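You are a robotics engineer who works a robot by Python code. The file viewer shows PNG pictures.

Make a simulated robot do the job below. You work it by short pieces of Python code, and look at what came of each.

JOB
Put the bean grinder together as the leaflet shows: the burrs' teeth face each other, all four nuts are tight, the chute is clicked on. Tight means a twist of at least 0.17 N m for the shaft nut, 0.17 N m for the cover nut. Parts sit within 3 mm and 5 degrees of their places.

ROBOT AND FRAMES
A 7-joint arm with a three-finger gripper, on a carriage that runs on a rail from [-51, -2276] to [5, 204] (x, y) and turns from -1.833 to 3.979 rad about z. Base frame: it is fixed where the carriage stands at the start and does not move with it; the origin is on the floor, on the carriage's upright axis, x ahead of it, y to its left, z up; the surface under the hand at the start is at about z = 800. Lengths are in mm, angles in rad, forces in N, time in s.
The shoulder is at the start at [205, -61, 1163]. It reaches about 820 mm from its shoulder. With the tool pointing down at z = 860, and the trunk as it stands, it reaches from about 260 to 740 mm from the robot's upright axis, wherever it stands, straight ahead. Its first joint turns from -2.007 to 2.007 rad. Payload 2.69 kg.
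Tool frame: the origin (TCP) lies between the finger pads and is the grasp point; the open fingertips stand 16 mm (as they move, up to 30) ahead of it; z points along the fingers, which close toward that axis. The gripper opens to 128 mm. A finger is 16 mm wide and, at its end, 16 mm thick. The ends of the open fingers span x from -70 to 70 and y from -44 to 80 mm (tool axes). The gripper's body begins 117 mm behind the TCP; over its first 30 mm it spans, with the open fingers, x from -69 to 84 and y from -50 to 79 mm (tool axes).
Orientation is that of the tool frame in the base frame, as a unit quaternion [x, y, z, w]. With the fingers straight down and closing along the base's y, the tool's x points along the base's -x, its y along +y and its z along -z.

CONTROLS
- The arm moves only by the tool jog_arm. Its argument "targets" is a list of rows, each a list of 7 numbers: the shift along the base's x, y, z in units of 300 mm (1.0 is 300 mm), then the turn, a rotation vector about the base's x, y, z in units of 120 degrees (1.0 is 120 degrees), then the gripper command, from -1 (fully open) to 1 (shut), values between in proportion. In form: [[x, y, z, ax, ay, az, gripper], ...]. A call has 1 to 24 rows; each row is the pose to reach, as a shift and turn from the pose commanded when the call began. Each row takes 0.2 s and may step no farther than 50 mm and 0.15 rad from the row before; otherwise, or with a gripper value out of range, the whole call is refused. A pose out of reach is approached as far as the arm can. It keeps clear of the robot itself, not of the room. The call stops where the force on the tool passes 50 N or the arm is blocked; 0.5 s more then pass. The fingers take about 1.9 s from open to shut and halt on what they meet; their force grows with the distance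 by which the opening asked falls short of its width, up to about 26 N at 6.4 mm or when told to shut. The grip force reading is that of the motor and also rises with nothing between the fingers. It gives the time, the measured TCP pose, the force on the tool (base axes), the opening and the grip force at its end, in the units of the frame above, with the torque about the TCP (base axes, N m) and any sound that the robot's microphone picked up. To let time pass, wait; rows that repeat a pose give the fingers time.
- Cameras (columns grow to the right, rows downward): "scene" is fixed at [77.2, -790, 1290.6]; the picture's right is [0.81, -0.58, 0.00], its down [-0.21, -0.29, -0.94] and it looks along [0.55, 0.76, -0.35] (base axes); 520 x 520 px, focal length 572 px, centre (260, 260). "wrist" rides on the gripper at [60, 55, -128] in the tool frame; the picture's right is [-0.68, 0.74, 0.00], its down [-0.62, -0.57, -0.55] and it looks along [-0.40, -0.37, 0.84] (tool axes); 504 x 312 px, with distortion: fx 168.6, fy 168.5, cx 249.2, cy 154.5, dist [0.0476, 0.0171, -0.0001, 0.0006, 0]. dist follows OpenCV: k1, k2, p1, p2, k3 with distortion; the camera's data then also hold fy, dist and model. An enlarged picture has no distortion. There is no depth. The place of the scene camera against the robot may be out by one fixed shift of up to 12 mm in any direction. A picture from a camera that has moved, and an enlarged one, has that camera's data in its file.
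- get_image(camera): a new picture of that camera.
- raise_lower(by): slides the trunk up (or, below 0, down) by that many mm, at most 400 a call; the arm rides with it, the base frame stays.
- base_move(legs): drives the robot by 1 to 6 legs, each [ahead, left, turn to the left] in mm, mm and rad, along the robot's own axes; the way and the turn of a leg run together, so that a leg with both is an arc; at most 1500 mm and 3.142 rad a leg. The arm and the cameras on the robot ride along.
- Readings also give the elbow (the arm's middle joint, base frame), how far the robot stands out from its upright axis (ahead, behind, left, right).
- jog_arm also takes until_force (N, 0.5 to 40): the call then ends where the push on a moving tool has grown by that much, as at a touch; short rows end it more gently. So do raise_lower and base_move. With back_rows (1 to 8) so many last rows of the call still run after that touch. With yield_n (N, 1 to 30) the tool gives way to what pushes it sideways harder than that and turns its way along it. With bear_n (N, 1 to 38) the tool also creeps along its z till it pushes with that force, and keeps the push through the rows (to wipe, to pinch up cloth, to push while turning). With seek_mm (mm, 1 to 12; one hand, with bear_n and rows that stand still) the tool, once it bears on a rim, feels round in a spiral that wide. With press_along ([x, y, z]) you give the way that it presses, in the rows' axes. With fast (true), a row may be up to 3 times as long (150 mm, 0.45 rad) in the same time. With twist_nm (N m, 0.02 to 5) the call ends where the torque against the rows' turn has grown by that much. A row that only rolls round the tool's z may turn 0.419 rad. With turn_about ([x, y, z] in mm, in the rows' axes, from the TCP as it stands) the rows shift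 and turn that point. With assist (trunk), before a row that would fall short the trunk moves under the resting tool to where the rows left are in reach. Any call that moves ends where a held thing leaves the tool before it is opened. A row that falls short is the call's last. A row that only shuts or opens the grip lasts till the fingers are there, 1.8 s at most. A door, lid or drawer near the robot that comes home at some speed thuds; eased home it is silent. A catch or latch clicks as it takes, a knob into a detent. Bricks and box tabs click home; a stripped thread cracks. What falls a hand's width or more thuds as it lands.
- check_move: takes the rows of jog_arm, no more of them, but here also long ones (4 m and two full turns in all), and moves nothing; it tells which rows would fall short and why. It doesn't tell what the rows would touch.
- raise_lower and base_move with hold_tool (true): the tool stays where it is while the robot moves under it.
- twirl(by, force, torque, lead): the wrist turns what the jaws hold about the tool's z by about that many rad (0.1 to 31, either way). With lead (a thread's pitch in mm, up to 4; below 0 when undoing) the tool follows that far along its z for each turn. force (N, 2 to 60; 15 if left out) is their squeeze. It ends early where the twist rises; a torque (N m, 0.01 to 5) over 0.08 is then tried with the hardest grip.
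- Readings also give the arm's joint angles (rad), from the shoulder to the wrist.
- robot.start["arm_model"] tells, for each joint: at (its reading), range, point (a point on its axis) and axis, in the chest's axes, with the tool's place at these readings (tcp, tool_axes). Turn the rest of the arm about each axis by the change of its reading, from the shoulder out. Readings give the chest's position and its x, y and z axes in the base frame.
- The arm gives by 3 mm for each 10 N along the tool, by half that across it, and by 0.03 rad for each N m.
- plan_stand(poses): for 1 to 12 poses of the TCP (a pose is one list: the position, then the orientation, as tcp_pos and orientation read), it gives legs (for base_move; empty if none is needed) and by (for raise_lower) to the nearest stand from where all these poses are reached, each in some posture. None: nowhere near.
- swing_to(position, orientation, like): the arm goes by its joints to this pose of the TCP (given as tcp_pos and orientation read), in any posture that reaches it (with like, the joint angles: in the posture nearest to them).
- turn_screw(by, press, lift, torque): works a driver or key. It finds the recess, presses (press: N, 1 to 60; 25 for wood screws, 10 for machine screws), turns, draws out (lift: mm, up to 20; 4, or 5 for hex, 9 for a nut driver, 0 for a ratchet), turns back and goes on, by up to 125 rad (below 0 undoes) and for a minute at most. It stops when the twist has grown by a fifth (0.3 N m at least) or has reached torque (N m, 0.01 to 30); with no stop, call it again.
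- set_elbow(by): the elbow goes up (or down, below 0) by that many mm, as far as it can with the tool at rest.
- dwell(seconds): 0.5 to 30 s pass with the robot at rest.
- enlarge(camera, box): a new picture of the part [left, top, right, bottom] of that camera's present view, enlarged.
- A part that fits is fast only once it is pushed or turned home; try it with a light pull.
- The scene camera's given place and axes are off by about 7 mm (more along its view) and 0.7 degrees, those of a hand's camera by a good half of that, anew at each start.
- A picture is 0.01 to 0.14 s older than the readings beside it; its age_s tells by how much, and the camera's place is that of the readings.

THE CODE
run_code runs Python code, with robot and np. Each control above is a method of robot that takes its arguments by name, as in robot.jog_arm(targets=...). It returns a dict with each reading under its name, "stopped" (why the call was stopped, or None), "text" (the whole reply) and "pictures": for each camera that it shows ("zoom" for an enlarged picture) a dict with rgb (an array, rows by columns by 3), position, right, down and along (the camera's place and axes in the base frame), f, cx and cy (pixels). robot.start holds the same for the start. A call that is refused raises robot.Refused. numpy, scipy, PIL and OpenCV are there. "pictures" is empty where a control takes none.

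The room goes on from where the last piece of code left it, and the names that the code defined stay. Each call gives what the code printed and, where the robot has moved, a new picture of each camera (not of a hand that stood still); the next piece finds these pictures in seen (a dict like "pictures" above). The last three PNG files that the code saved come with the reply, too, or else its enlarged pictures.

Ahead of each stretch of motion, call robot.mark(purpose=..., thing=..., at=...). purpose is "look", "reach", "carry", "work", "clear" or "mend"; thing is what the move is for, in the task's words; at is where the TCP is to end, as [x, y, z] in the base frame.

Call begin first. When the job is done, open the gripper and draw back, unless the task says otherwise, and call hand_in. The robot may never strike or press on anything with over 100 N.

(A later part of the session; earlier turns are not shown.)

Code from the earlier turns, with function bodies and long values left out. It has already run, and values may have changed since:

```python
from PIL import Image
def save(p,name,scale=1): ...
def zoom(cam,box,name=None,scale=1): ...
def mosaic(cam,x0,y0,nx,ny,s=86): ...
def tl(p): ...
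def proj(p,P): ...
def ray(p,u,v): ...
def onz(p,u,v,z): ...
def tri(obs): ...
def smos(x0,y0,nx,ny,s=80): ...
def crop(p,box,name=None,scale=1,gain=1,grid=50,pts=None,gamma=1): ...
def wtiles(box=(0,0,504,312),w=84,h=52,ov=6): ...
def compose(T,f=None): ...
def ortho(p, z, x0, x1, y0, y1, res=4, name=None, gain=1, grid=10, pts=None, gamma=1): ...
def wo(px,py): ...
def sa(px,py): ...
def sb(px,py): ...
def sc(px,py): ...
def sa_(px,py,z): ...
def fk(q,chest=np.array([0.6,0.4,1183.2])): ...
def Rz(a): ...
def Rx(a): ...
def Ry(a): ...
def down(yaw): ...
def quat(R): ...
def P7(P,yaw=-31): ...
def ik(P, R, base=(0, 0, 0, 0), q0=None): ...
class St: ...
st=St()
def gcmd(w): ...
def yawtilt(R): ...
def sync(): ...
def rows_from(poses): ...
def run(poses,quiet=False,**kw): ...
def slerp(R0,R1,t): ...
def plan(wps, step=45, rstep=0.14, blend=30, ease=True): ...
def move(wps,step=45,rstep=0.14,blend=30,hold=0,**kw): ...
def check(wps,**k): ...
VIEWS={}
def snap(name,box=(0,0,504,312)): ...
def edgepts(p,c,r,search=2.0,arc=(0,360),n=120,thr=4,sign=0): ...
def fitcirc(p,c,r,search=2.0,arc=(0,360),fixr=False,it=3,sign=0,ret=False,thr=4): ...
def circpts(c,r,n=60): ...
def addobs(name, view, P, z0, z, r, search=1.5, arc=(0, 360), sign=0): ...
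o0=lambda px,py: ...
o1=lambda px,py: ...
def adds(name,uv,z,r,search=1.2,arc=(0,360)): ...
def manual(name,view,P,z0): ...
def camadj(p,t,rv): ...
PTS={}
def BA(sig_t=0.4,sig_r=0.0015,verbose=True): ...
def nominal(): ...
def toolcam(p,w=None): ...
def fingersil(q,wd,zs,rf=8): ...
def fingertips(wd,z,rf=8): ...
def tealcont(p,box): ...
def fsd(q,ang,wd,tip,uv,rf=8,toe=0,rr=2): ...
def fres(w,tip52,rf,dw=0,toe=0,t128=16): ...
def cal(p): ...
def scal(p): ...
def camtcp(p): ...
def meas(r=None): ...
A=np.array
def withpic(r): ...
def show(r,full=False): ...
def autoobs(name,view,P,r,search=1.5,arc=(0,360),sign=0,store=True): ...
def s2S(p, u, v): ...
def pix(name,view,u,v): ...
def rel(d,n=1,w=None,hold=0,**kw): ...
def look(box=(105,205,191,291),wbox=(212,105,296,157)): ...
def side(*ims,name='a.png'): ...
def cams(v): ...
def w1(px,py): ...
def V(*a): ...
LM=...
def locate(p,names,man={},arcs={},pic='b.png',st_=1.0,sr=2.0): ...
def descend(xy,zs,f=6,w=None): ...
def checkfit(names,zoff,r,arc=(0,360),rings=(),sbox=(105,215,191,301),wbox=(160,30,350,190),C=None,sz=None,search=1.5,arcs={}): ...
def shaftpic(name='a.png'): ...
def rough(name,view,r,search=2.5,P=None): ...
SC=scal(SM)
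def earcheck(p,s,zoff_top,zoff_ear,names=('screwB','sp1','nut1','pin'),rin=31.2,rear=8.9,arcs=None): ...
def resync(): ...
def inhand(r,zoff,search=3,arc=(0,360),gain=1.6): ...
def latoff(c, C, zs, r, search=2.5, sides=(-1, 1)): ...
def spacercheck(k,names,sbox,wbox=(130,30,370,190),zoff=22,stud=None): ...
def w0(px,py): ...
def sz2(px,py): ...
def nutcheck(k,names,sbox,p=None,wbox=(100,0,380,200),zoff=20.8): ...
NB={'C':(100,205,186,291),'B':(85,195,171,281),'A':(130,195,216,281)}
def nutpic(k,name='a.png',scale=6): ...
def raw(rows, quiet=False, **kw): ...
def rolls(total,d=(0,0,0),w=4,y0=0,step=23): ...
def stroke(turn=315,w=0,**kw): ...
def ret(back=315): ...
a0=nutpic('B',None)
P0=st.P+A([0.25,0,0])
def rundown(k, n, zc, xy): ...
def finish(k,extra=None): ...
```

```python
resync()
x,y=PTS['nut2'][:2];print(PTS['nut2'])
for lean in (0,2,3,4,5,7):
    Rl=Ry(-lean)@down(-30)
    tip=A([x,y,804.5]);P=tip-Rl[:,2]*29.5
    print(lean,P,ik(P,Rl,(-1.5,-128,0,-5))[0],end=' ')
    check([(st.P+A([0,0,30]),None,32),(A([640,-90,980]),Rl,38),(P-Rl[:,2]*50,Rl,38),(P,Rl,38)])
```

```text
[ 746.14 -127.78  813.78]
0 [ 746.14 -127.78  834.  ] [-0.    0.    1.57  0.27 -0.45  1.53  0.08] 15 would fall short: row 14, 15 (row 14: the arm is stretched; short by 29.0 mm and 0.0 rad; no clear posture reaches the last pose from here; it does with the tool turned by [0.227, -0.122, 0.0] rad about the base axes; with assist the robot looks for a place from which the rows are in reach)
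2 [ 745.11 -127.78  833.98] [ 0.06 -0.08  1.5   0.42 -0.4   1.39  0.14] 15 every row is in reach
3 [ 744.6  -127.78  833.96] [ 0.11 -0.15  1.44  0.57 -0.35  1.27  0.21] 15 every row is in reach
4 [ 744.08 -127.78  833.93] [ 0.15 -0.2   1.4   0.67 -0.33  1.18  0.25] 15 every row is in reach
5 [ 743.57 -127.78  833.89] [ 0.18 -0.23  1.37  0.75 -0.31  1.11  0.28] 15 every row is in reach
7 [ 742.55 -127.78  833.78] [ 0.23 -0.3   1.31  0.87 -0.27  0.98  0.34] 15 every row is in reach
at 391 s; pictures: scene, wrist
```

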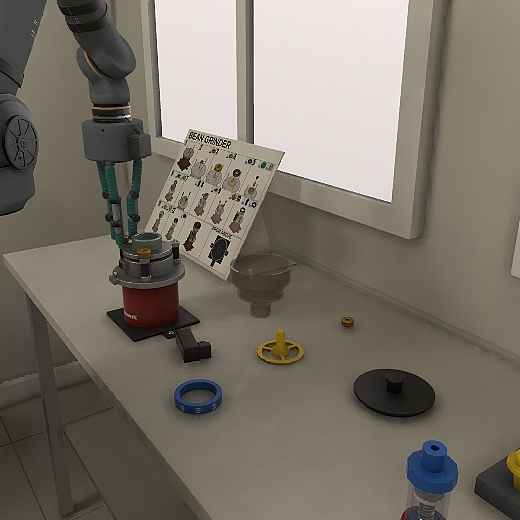

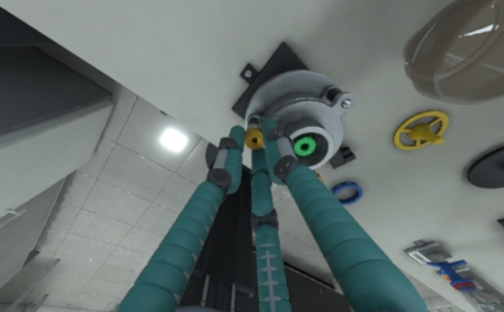

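```python
robot.mark(purpose='clear',thing='cover nut 2',at=[447,149,1005])
run([(st.P,st.R,31)]*2,quiet=True)
robot.mark(purpose='reach',thing='cover nut 3',at=[745,-128,834])
Rl=Ry(-2.5)@down(30);Pn=A([x,y,804.5])-Rl[:,2]*29.5
wps=[(st.P+A([0,0,32]),None,32),(A([640,-100,990]),Ry(-5)@down(0),38),(Pn+A([-4,0,60]),Rl,38),(Pn-Rl[:,2]*16,Rl,38)]
check(wps)
ps=plan(wps,blend=16)
ps+=[(Pn-Rl[:,2]*d,Rl,38) for d in (8,3,0.5,0)]
run(ps)
c=cal(zoom('wrist',[212,110,296,162]));P,R=meas()
Pc=P+R[:,2]*21;o=fitcirc(c,Pc,3.5,3);print(o[:3]-Pc,o[3:])
s=scal(zoom('scene',[305,270,391,356]))
side(crop(c,[100,30,400,280],None,3,1.1,pts=proj(c,circpts(Pc,3.5,30))),crop(s,[130,170,400,400],None,3,1.4))
```

```text
20 every row is in reach
t 396.5 P [ 744.7  -130.26  833.72] rd [744.5, -129.0, 834.2] cmd [ 744.85 -127.78  833.97] ypr [30.45 -2.27  0.11] F [-0.7, 0.3, -0.2] T [-0.02, 0.0, -0.02] w 38.1 gf 0.0 q [0.054, -0.068, 1.48, 0.461, -0.384, 1.368, -0.908]
[1.17 1.82 0.  ] [  3.42   0.07 120.  ]
at 396 s; pictures: scene, wrist, a.png
```

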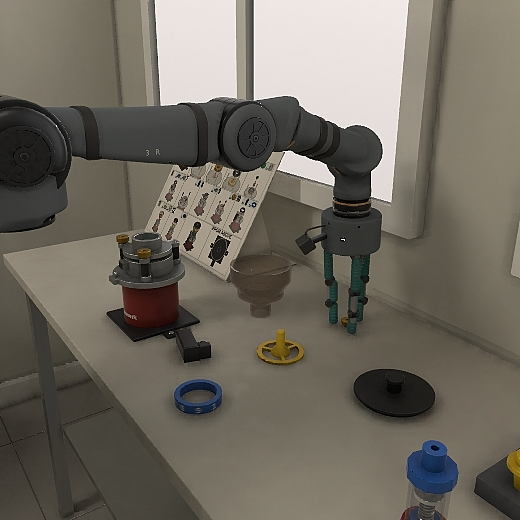

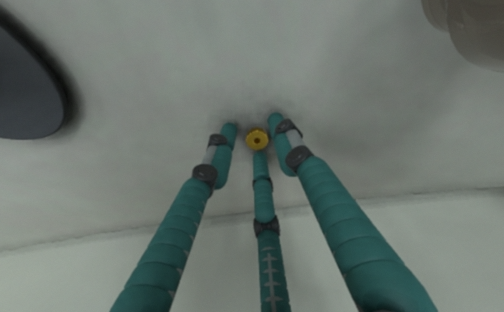

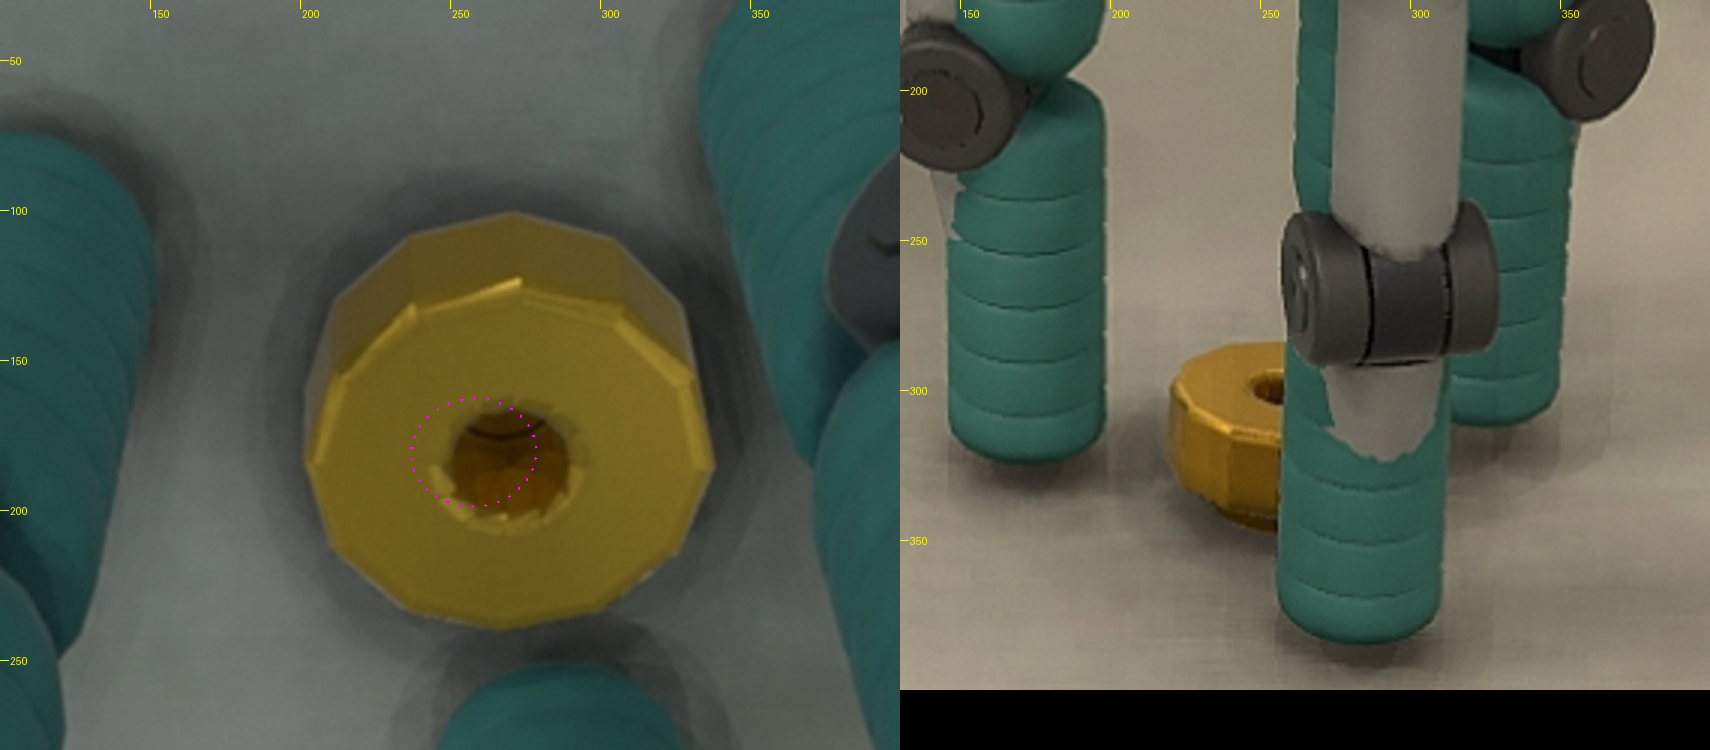

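```python
run([(st.P+A([1.0,1.4,0]),st.R,30),(st.P+A([1.0,1.4,0]),st.R,0)])
x,y=PTS['studA'][:2];Yn=down(64)
robot.mark(purpose='carry',thing='cover nut 3',at=[525,102,980])
wps=[(A([738,-127,900]),None,0),(A([660,-80,1000]),down(45),0),(V(x,y,1008),Yn,0),(V(x,y,994),None,0)]
check(wps)
ps=plan(wps,blend=30)
ps+=[(V(x,y,z),Yn,0) for z in (990,987,985.5,984.5,984.5)]
run(ps)
LM['nutB']=(A([*PTS['studB'][:2],955.2]),3.6)
p=snap('tmp',(100,0,380,200));save(p,'b.png',0.6)
q,o=nutcheck('A',['screwA','pin','green','nutB','nutC'],NB['A'],p,zoff=20.8)
```

```text
t 397.3 P [ 746.44 -129.19  834.64] rd [743.6, -128.9, 833.8] cmd [ 745.85 -126.38  833.97] ypr [30.55 -2.42  0.17] F [0.8, -0.2, 0.4] T [0.01, 0.0, 0.01] w 22.1 gf 25.8 q [0.047, -0.061, 1.489, 0.436, -0.391, 1.388, -0.915]
12 every row is in reach
t 400.8 P [525.17 100.35 984.58] rd [523.7, 101.4, 983.6] cmd [525.   101.73 984.5 ] ypr [64.12  0.14  0.3 ] F [-0.8, 0.4, -0.6] T [0.03, 0.02, 0.02] w 22.1 gf 25.6 q [0.061, -0.716, 0.604, 1.682, -0.258, 0.995, -0.737]
located TCP [524.87 101.02 983.8 ] [64.18  0.18  0.33] adj [ 0.56 -0.38  0.64  0.48  1.14 -0.41] {'screwA': 0.3, 'pin': 0.8, 'green': 0.5, 'nutB': 0.6, 'nutC': 0.4}
hole [-1.44 -1.12] [  3.38   0.09 120.  ] outer [-1.49 -0.9 ] [ 10.87   0.16 105.  ] bottom z 949.5029488549285
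at 401 s; pictures: scene, wrist, b.png, a.png
```

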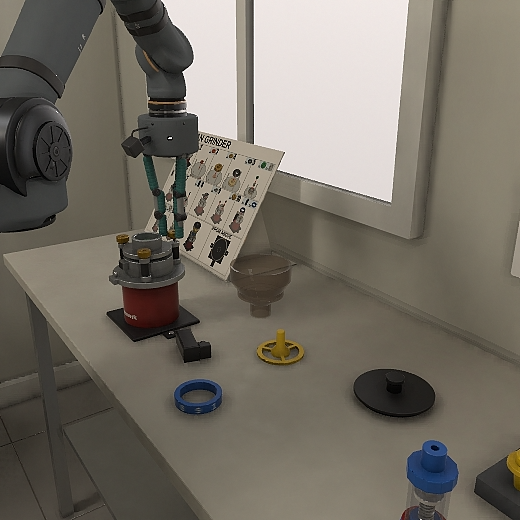

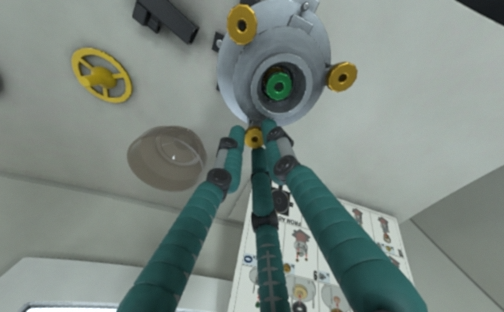

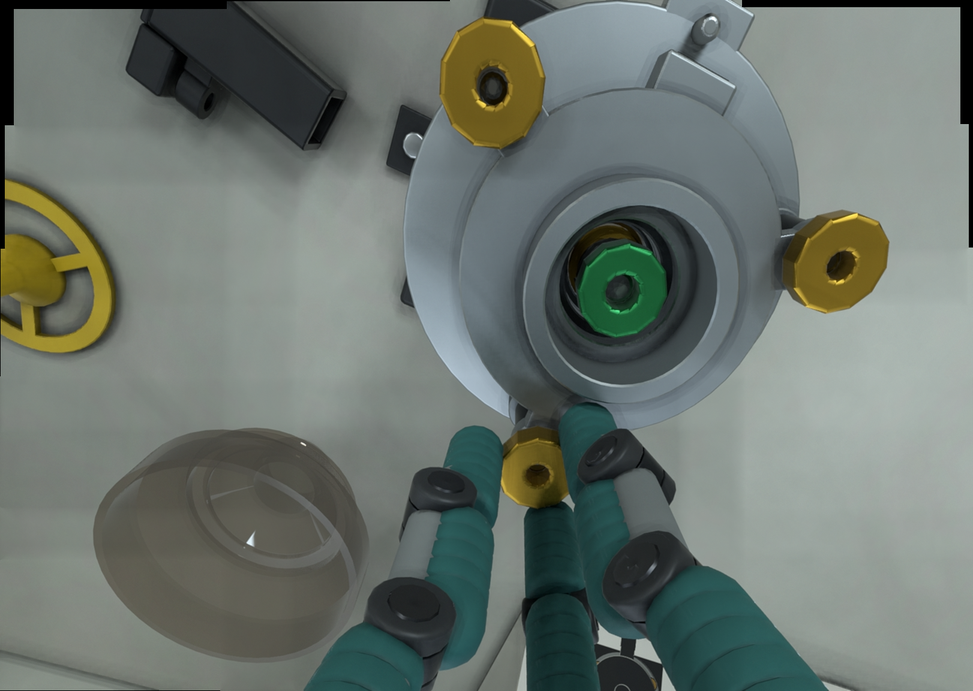

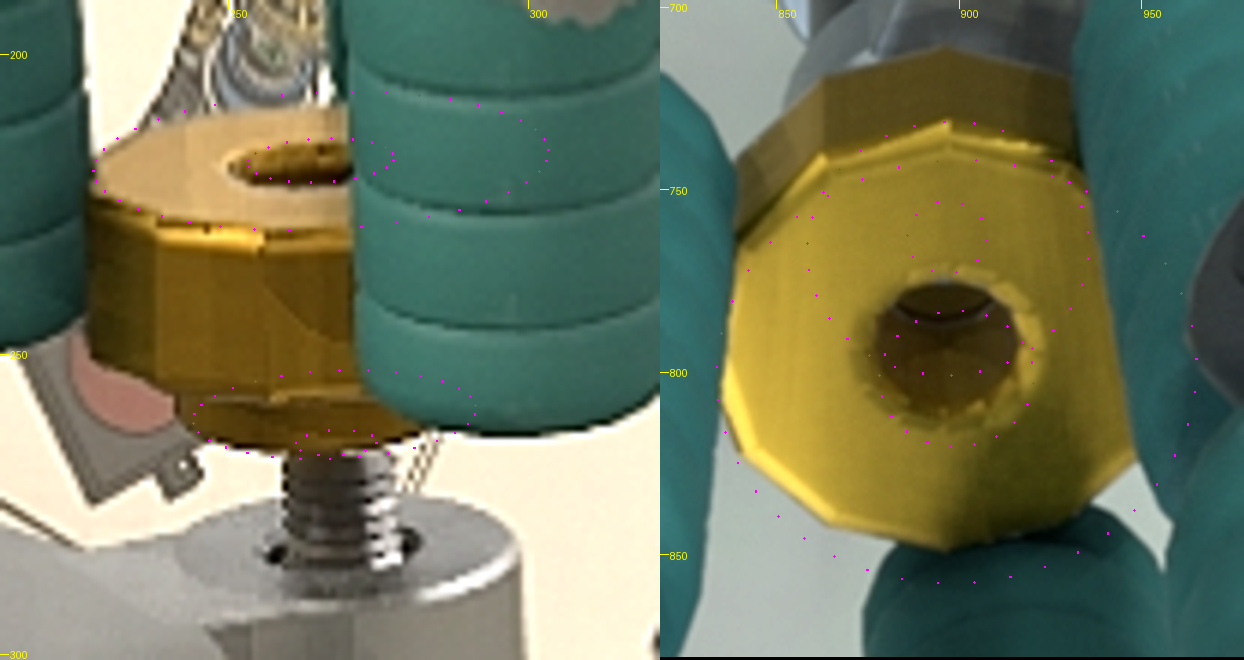

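```python
Rlean=Rz(34)@Ry(-2.0)@down(30)
bot=st.P+A([0,0,-34.])+A([1.2,0.7,0])
run([(bot-34*Rlean[:,2],Rlean,0)]*3)
def nutcheck2(k,names,zoff=20.8):
    C=PTS['stud'+k];p=snap('tmp',(100,0,380,200));s=scal(zoom('scene',list(NB[k])))
    q=locate(p,names,pic=None);P=q['P']+q['R'][:,2]*zoff;zt=P[2]
    o=fitcirc(q,P,3.5,1.6);o2=fitcirc(q,o[:3],11.0,1.0);print('hole',o[:2]-C[:2],o[3:],'outer',o2[:2]-C[:2],o2[3:],'bottom z',zt-13.2)
    pts=np.vstack([circpts([C[0],C[1],zt],11.2,40),circpts([C[0],C[1],zt],3.6,20),circpts([C[0],C[1],zt-13.2],7,30)])
    u,v=proj(s,[C[0],C[1],zt-9])[0];u2,v2=proj(q,[C[0],C[1],zt-5])[0]
    side(crop(s,[u-55,v-55,u+55,v+55],None,6,1.5,pts=proj(s,pts)),crop(q,[u2-80,v2-90,u2+80,v2+90],None,3.65,1.4,pts=proj(q,pts)))
nutcheck2('A',['screwA','pin','green','nutB','nutC'])
```

```text
t 401.6 P [525.19 100.96 983.68] rd [524.8, 101.7, 983.0] cmd [525.22 101.77 984.48] ypr [64.2  -1.29  1.18] F [-0.7, -0.2, -0.1] T [0.02, -0.01, 0.02] w 22.1 gf 25.7 q [0.077, -0.735, 0.59, 1.717, -0.243, 0.939, -0.716]
    mean force: [0.11, 0.02, -0.39]
located TCP [525.48 101.41 982.87] [64.21 -1.1   1.22] adj [0.05 0.31 0.93 2.8  1.66 0.86] {'screwA': 0.1, 'pin': 0.9, 'green': 0.3, 'nutB': 0.5, 'nutC': 0.6}
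hole [-0.37 -0.48] [  3.46   0.08 120.  ] outer [-0.47 -0.12] [ 11.01   0.15 107.  ] bottom z 948.8833275808599
at 402 s; pictures: scene, wrist, a.png
```

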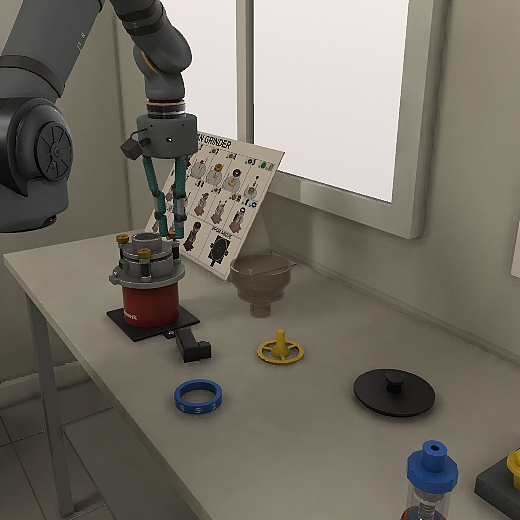

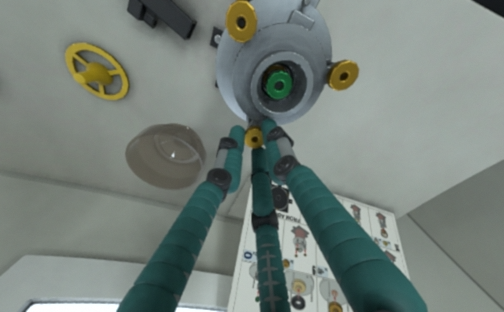

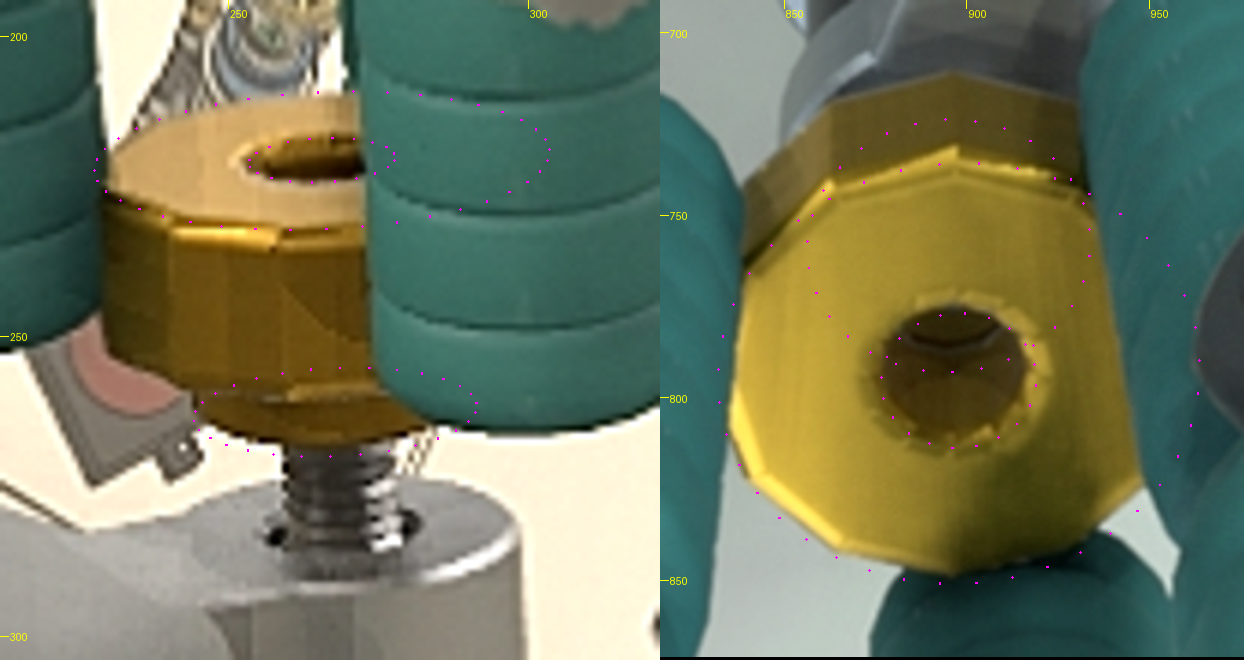

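```python
r=descend(st.P[:2]+A([0.3,0.2]),[983.5,982.5,981.5,980.5,979.5,978.5,977.5,976.5,975.5],f=4)
a0=nutpic('A',None)
robot.mark(purpose='work',thing='cover nut 3',at=[525,102,976])
R0=st.R;bot=st.P+R0[:,2]*34
ps=[(bot-34*(Rz(d)@R0)[:,2],Rz(d)@R0,0) for d in np.linspace(0,-70,10)[1:]]
r=run(ps,bear_n=4,twist_nm=0.15)
side(a0,nutpic('A',None))
```

```text
t 403.6 P [525.2  100.66 980.27] rd [526.3, 102.2, 979.9] cmd [525.52 101.97 980.08] ypr [64.13 -1.29  1.17] F [-0.4, 0.2, 0.8] T [-0.03, -0.02, -0.03] w 22.1 gf 25.9 q [0.077, -0.735, 0.597, 1.716, -0.241, 0.932, -0.712]
    stopped in row 8: the force on the tool changed by as much as was asked; the commanded pose now lies on the row's line, as far along as the tool got
t 405.9 P [525.88 100.65 981.18] rd [526.1, 102.3, 979.7] cmd [526.1 102.3 979.7] ypr [-5.89 -1.65 -0.9 ] F [0.4, 0.9, 2.2] T [0.01, 0.04, 0.05] w 22.1 gf 25.4 q [-0.038, -0.606, 0.579, 1.752, -0.283, 0.929, 0.527]
at 406 s; pictures: scene, wrist, a.png
```

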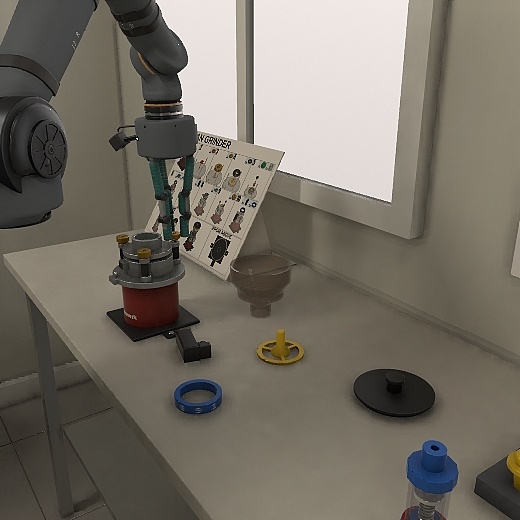

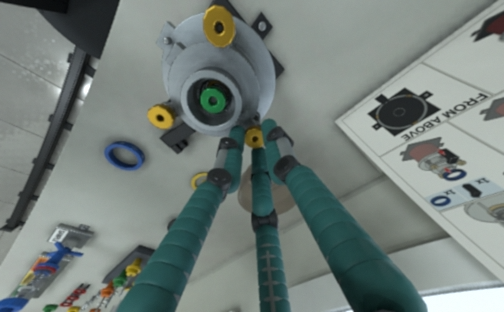

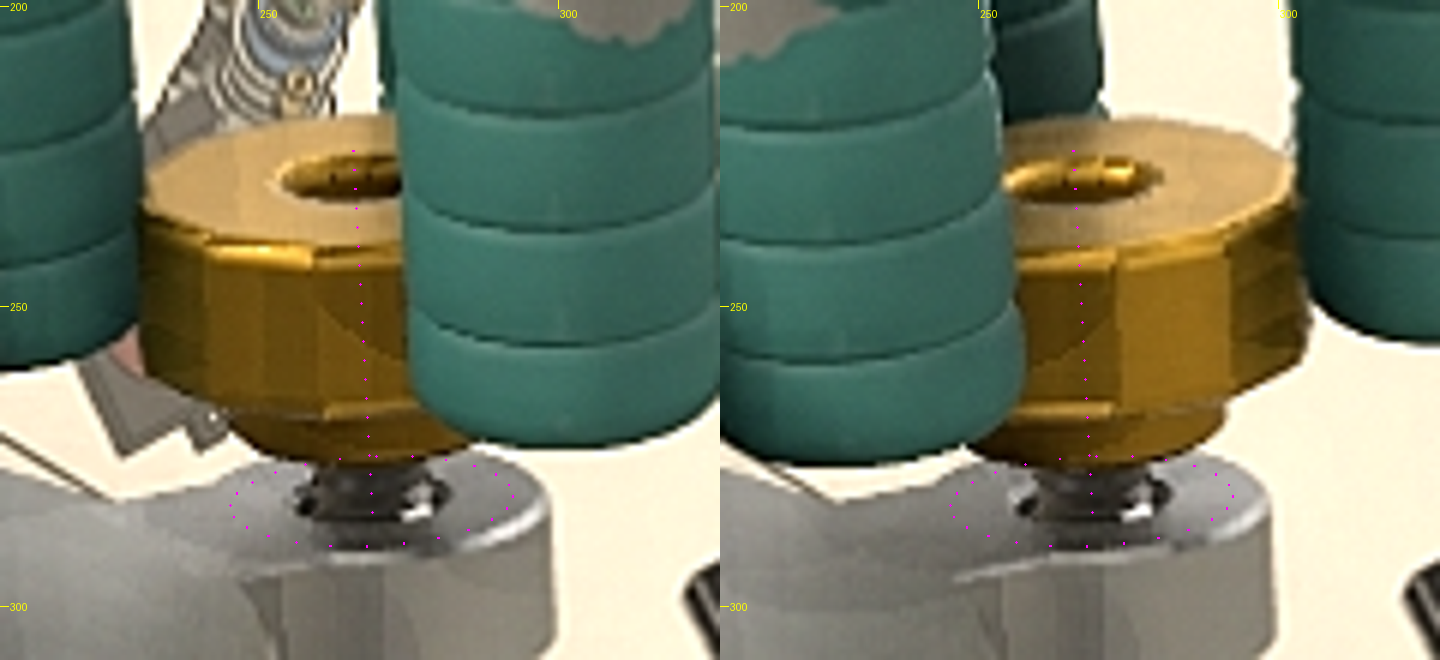

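```python
st.P=ps[-1][0].copy();st.P[2]=979.4;st.R=ps[-1][1]
xy=PTS['studA'][:2]+A([0.7,0.3])
run([(st.P+A([0,0,0.8]),st.R,26),(st.P+A([0,0,1.2]),Rz(5)@st.R,27),(A([*xy,985]),down(4),27),(A([*xy,989]),down(10),27),(A([*xy,989]),down(10),8)],quiet=True)
back=np.degrees(st.r['joint angles'][-1]+2.76)
raw(rolls(back,(0,0,0),8)+[(0,0,-2.5,back,8)])
ims=[nutpic('A',None,3)]
r=stroke(w=8);ims.append(nutpic('A',None,3))
for i in range(3):
    if r['stopped']: break
    r=ret()
    if r['stopped'] or r['wrist_force'][2]>5: break
    r=stroke(w=8);ims.append(nutpic('A',None,3))
side(*ims)
```

```text
t 409.9 P [525.72 101.22 986.63] rd [525.1, 101.3, 985.6] cmd [525.7  102.03 986.5 ] ypr [178.73   0.05  -0.22] F [-0.7, 0.5, 0.6] T [0.0, 0.0, -0.03] w 7.4 gf 0.1 q [0.133, -0.81, 0.634, 1.616, -0.284, 1.047, -2.723]
stroke: z [524.6, 101.7, 985.1] [-1.1, 1.3, 6.2] [0.06, 0.03, -0.03] 2.639 7.2 None
  back: z [525.6, 101.3, 985.3] [-0.1, 0.3, 0.1] -2.731 8.3 0.1 None
stroke: z [525.8, 100.4, 983.1] [-2.1, 0.9, 6.1] [0.01, 0.07, 0.0] 2.609 8.3 None
  back: z [526.5, 100.7, 984.8] [-0.8, -0.7, 0.5] -2.735 8.9 0.1 None
stroke: z [526.2, 101.7, 983.2] [-2.6, -0.2, 6.6] [0.01, 0.11, 0.02] 2.602 8.4 None
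  back: z [526.3, 101.4, 983.9] [-0.2, -0.3, -0.9] -2.733 7.2 0.1 None
stroke: z [524.6, 101.7, 980.8] [-1.7, 0.6, 7.3] [0.06, 0.06, 0.04] 2.588 6.7 None
at 437 s; pictures: scene, wrist, a.png
```

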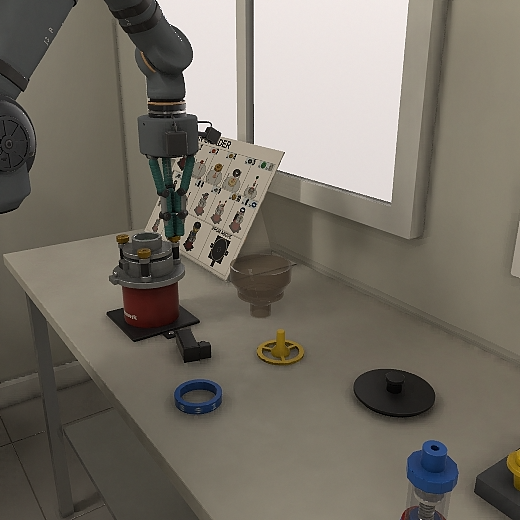

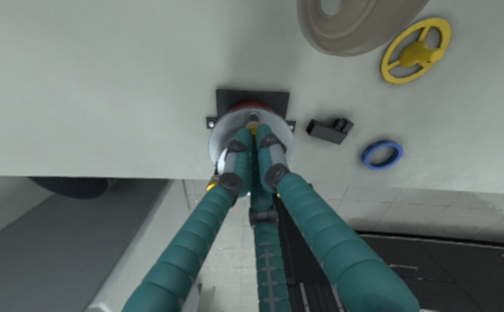

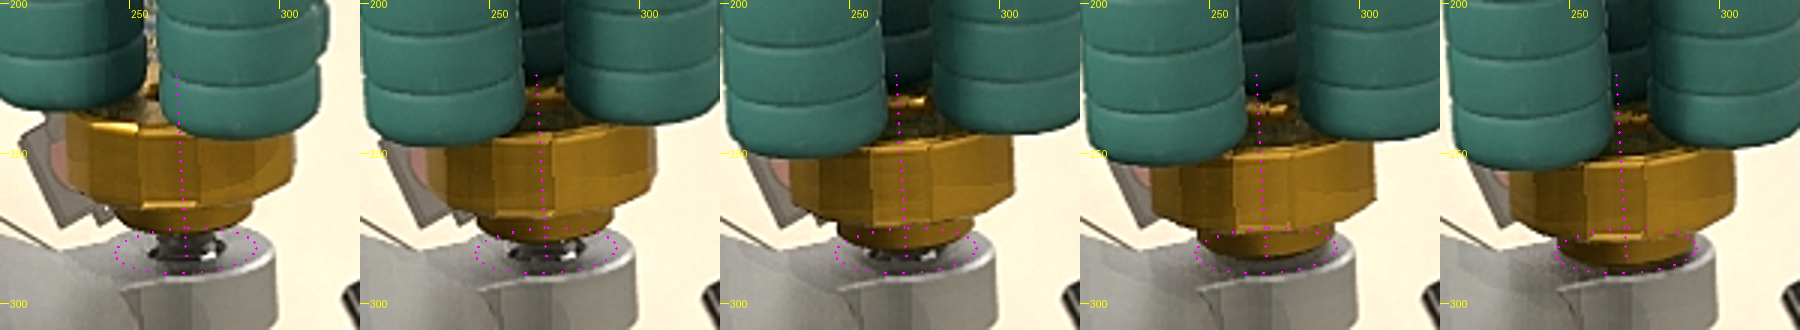

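```python
r=finish('A')
```

```text
back: z [525.4, 102.6, 982.9] [0.5, 0.4, 0.6] -2.738 7.6 0.0 None
stroke: z [526.0, 101.3, 982.1] [1.5, -0.7, 6.3] [-0.04, -0.01, 0.03] 1.415 7.6 None
t 443.5 P [525.97  99.3  982.5 ] rd [526.0, 101.3, 982.1] cmd [ 525.7   102.03 1000.5 ] ypr [-65.6   -0.08   0.21] F [1.5, -0.7, 6.3] T [-0.04, -0.01, 0.03] w 7.6 gf 0.1 q [-0.326, -0.183, 0.538, 1.826, -0.237, 0.904, 1.415]
t 445.8 P [525.03 100.37 972.55] rd [526.0, 100.6, 972.8] cmd [525.7  102.03 976.  ] ypr [-65.8   -0.18   0.2 ] F [-0.4, 0.6, 0.4] T [0.02, -0.03, -0.04] w 22.3 gf 25.7 q [-0.33, -0.183, 0.552, 1.843, -0.227, 0.864, 1.433]
    mean force: [-0.03, 0.27, -0.07]
t 450.4 P [524.63 100.67 972.99] rd [525.1, 101.8, 972.5] cmd [525.7  102.03 976.  ] ypr [-101.94    0.02   -0.19] F [0.1, -0.6, -0.3] T [-0.03, 0.04, -0.13] w 22.3 gf 25.8 q [-0.417, -0.061, 0.553, 1.841, -0.234, 0.874, 2.028]
    stopped in row 10: the torque grew by the amount asked; the commanded pose is now the measured one
at 450 s; pictures: scene, wrist, a.png
```

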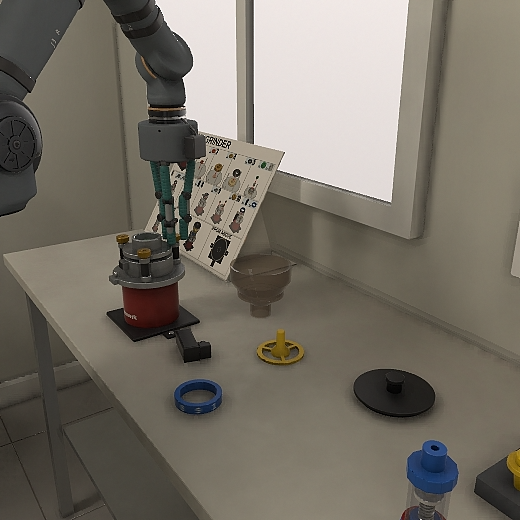

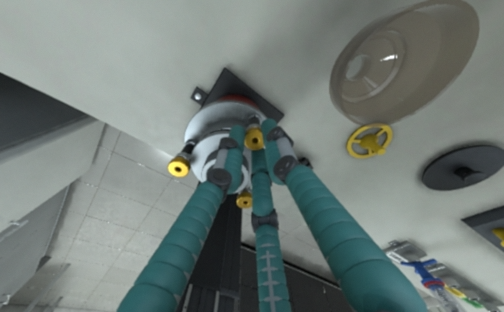

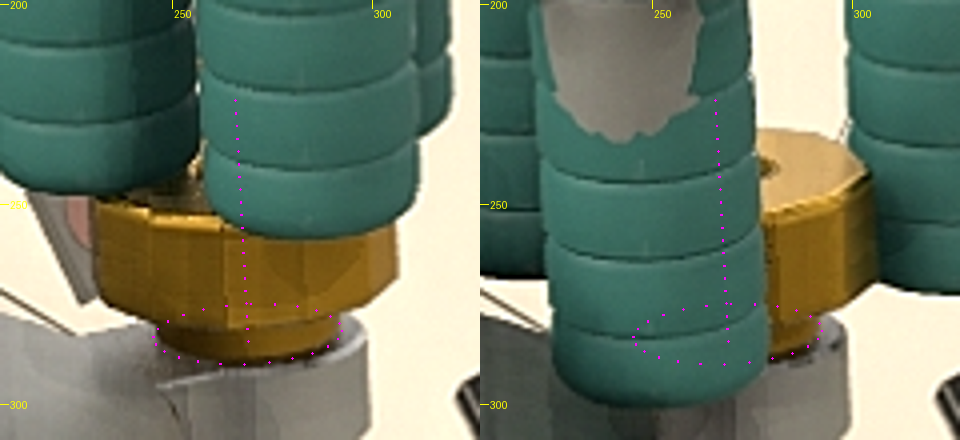

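```python
ims=[ortho(cams(v),824,430,510,-95,5,res=7.5,gain=2.4,grid=10,gamma=0.8) for v in('v0','v1','v8')]
side(*ims)
side(crop(SC,[860,720,1140,980],None,3.2,2.5,gamma=0.8),crop(cal(VIEWS['v12']),[1050,150,1660,600],None,1.5,2.5,gamma=0.8),name='b.png')
```

```text
at 450 s; pictures: a.png, b.png
```

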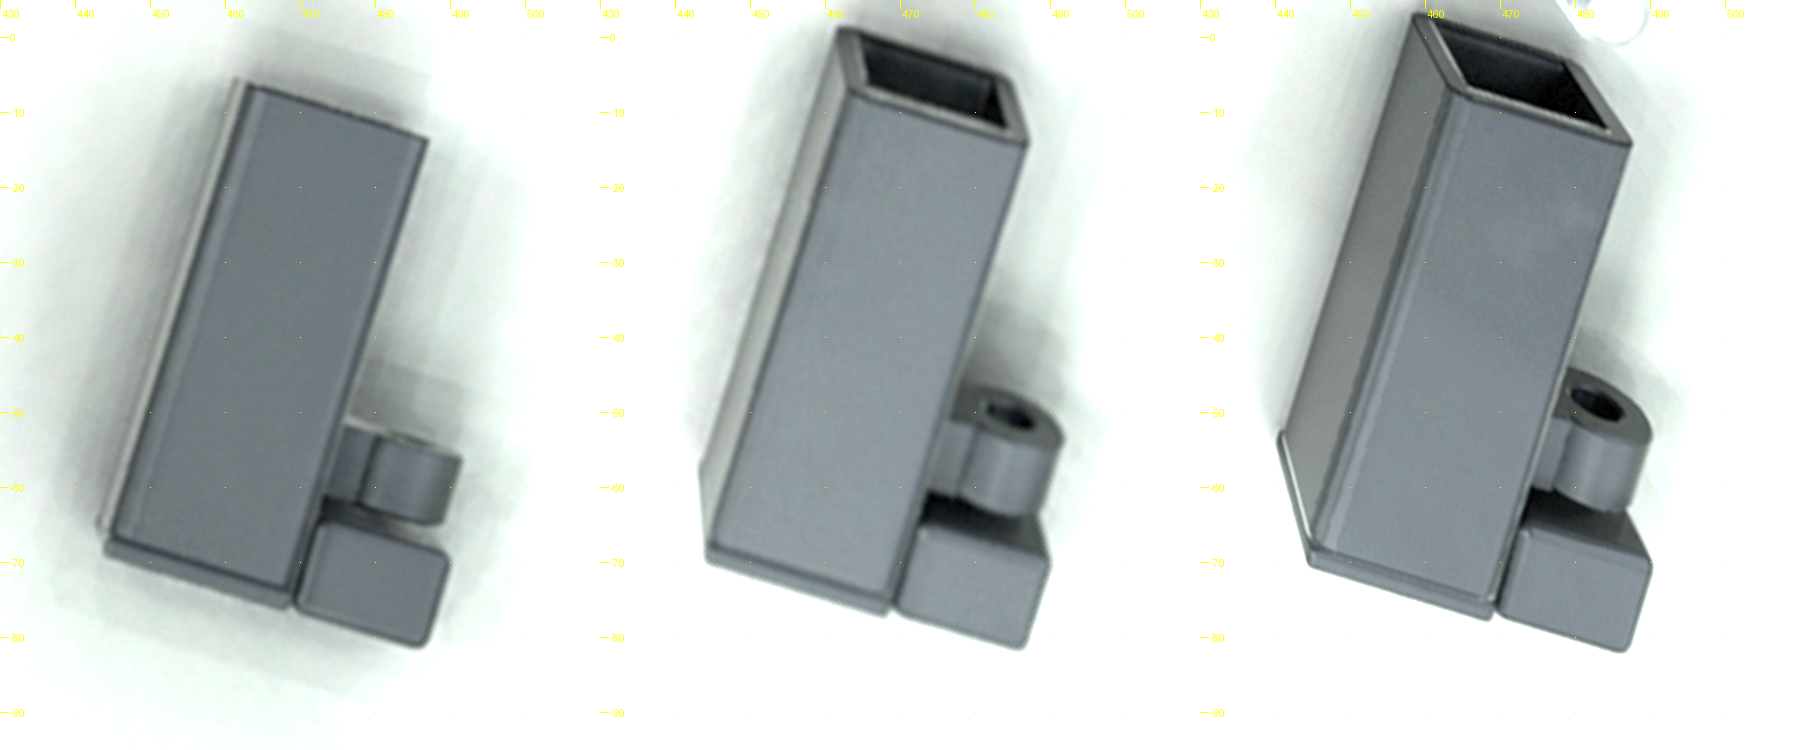

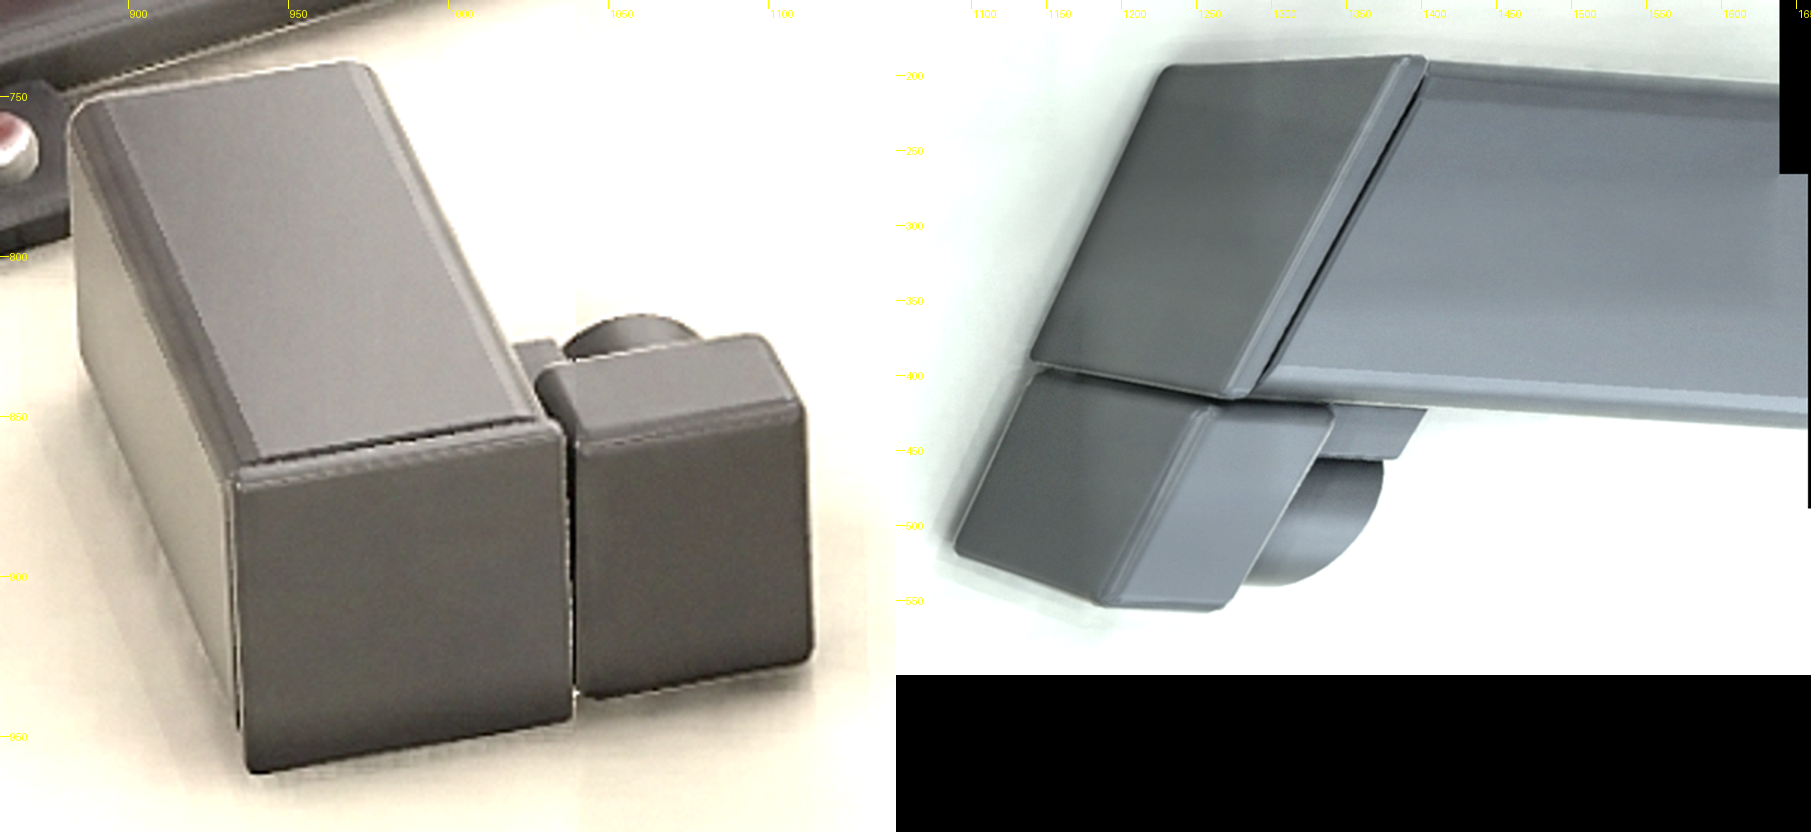

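```python
import inspect
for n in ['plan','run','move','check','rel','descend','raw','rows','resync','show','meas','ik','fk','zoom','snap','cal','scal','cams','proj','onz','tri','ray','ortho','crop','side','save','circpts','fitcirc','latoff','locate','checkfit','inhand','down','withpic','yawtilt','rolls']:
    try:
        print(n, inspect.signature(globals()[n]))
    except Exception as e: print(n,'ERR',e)
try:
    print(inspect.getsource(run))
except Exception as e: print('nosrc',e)
print(st.P, st.w)
print(st.r['text'])
p=zoom('scene',[0,0,520,520])
```

```text
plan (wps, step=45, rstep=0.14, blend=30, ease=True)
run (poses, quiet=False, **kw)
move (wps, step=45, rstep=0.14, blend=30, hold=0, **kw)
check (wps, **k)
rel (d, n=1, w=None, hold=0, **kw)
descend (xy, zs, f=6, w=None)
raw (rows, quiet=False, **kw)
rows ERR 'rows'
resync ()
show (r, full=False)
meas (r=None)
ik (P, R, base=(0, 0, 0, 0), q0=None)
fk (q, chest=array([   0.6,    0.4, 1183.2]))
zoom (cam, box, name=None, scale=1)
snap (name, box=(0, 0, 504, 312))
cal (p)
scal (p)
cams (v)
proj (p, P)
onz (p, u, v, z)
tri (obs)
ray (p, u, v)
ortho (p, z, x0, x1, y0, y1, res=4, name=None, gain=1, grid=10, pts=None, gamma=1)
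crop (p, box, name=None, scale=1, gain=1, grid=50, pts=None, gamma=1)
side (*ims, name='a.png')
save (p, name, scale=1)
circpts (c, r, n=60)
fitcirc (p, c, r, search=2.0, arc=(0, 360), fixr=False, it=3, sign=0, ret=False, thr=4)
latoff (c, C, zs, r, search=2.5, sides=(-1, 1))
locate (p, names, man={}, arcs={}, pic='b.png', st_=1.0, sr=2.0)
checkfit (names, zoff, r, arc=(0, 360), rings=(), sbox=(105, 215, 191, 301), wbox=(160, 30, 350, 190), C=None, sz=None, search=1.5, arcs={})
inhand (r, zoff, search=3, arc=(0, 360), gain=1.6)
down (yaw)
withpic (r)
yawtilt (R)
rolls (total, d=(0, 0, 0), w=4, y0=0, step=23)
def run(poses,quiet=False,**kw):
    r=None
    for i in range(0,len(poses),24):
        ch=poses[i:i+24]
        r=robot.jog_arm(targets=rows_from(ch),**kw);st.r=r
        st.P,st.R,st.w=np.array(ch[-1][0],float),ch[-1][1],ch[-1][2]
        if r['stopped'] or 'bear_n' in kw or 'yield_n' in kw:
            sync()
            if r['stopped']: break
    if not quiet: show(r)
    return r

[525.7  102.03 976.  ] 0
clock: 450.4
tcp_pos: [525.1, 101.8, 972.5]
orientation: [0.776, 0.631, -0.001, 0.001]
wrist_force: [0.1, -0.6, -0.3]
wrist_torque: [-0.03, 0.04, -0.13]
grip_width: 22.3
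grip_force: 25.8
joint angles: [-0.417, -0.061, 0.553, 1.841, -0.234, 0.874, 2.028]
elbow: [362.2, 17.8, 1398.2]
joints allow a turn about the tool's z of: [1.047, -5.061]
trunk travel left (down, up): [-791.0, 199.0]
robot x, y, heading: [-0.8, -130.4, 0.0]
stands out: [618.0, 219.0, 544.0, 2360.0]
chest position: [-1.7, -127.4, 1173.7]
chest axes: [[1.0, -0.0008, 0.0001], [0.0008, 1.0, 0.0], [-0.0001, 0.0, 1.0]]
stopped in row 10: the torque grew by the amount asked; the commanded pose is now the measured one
at 450 s; pictures: 1267_zoom.png
```

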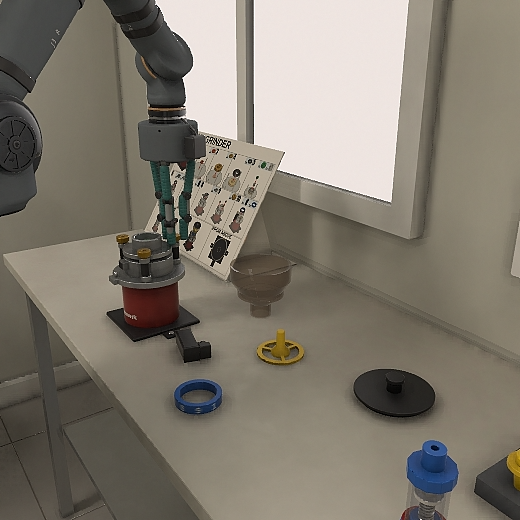

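```python
p=zoom('scene',[150,305,236,391])
p2=zoom('scene',[156,354,242,440])
```

```text
at 450 s; pictures: 1268_zoom.png, 1269_zoom.png
```

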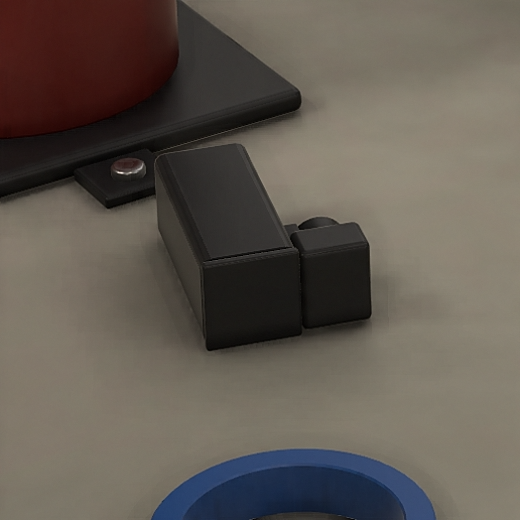

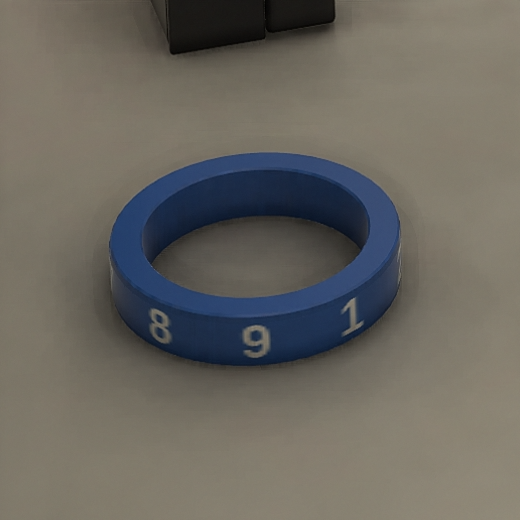

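```python
print(list(VIEWS.keys()))
print(LM)
p=zoom('scene',[160,200,246,286])
import os
print([f for f in os.listdir('.')][-20:])
```

```text
['v0', 'v1', 'v2', 'S', 'v3', 'v4', 's4', 'v5', 'v6', 'tmp', 'v7', 'v8', 'v9', 'v10', 'v11', 'v12', 'v13', 'v14', 'v15', 'v16']
{'screwB': (array([473.87, 179.71, 807.19]), 4.65), 'plate': (array([472.  , 102.95, 899.96]), 62.3), 'studB': (array([446.82, 149.28, 948.63]), 2.0), 'studA': (array([525.  , 101.73, 947.97]), 2.0), 'studC': (array([444.82,  57.64, 948.29]), 2.0), 'pin': (array([410.12, 104.29, 909.67]), 2.0), 'screwA': (array([470.37,  25.94, 806.92]), 4.65), 'green': (array([472.1 , 102.88, 953.6 ]), 4.4), 'guardring': (array([ 587.73, -134.06,  805.32]), 38.3), 'nutC': (array([444.82,  57.64, 955.2 ]), 3.6), 'nutB': (array([446.82, 149.28, 955.2 ]), 3.6)}
['l1.png', 'p1.png', 'now.json', '.link', 'leaf.png', 'l2.png', '.new', 'a.png', 'l3.png', 'p2.png', '.mark', 'c.png', '.shown', 'printed.txt', 'pics', 'w1.png', 'b.png']
at 450 s; pictures: 1270_zoom.png
```

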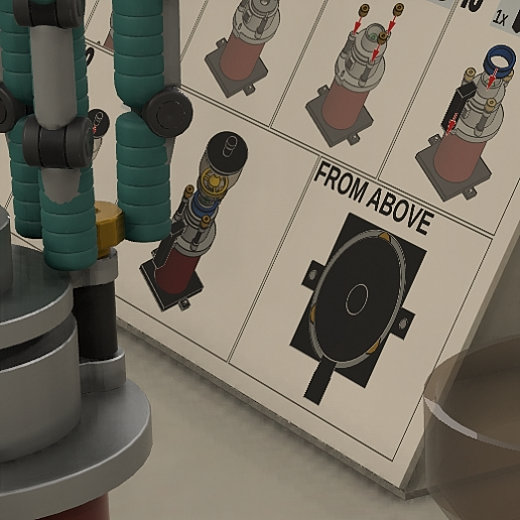

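```python
print(os.getcwd())
for f in ['leaf.png','l1.png','l2.png','l3.png']:
    im=Image.open(f);print(f,im.size)
Image.open('leaf.png').save('a.png')
Image.open('l3.png').save('b.png')
Image.open('l2.png').save('c.png')
```

```text
/workdir/runs/start0
leaf.png (1040, 1040)
l1.png (1380, 760)
l2.png (1440, 760)
l3.png (2000, 550)
at 450 s; pictures: a.png, b.png, c.png
```

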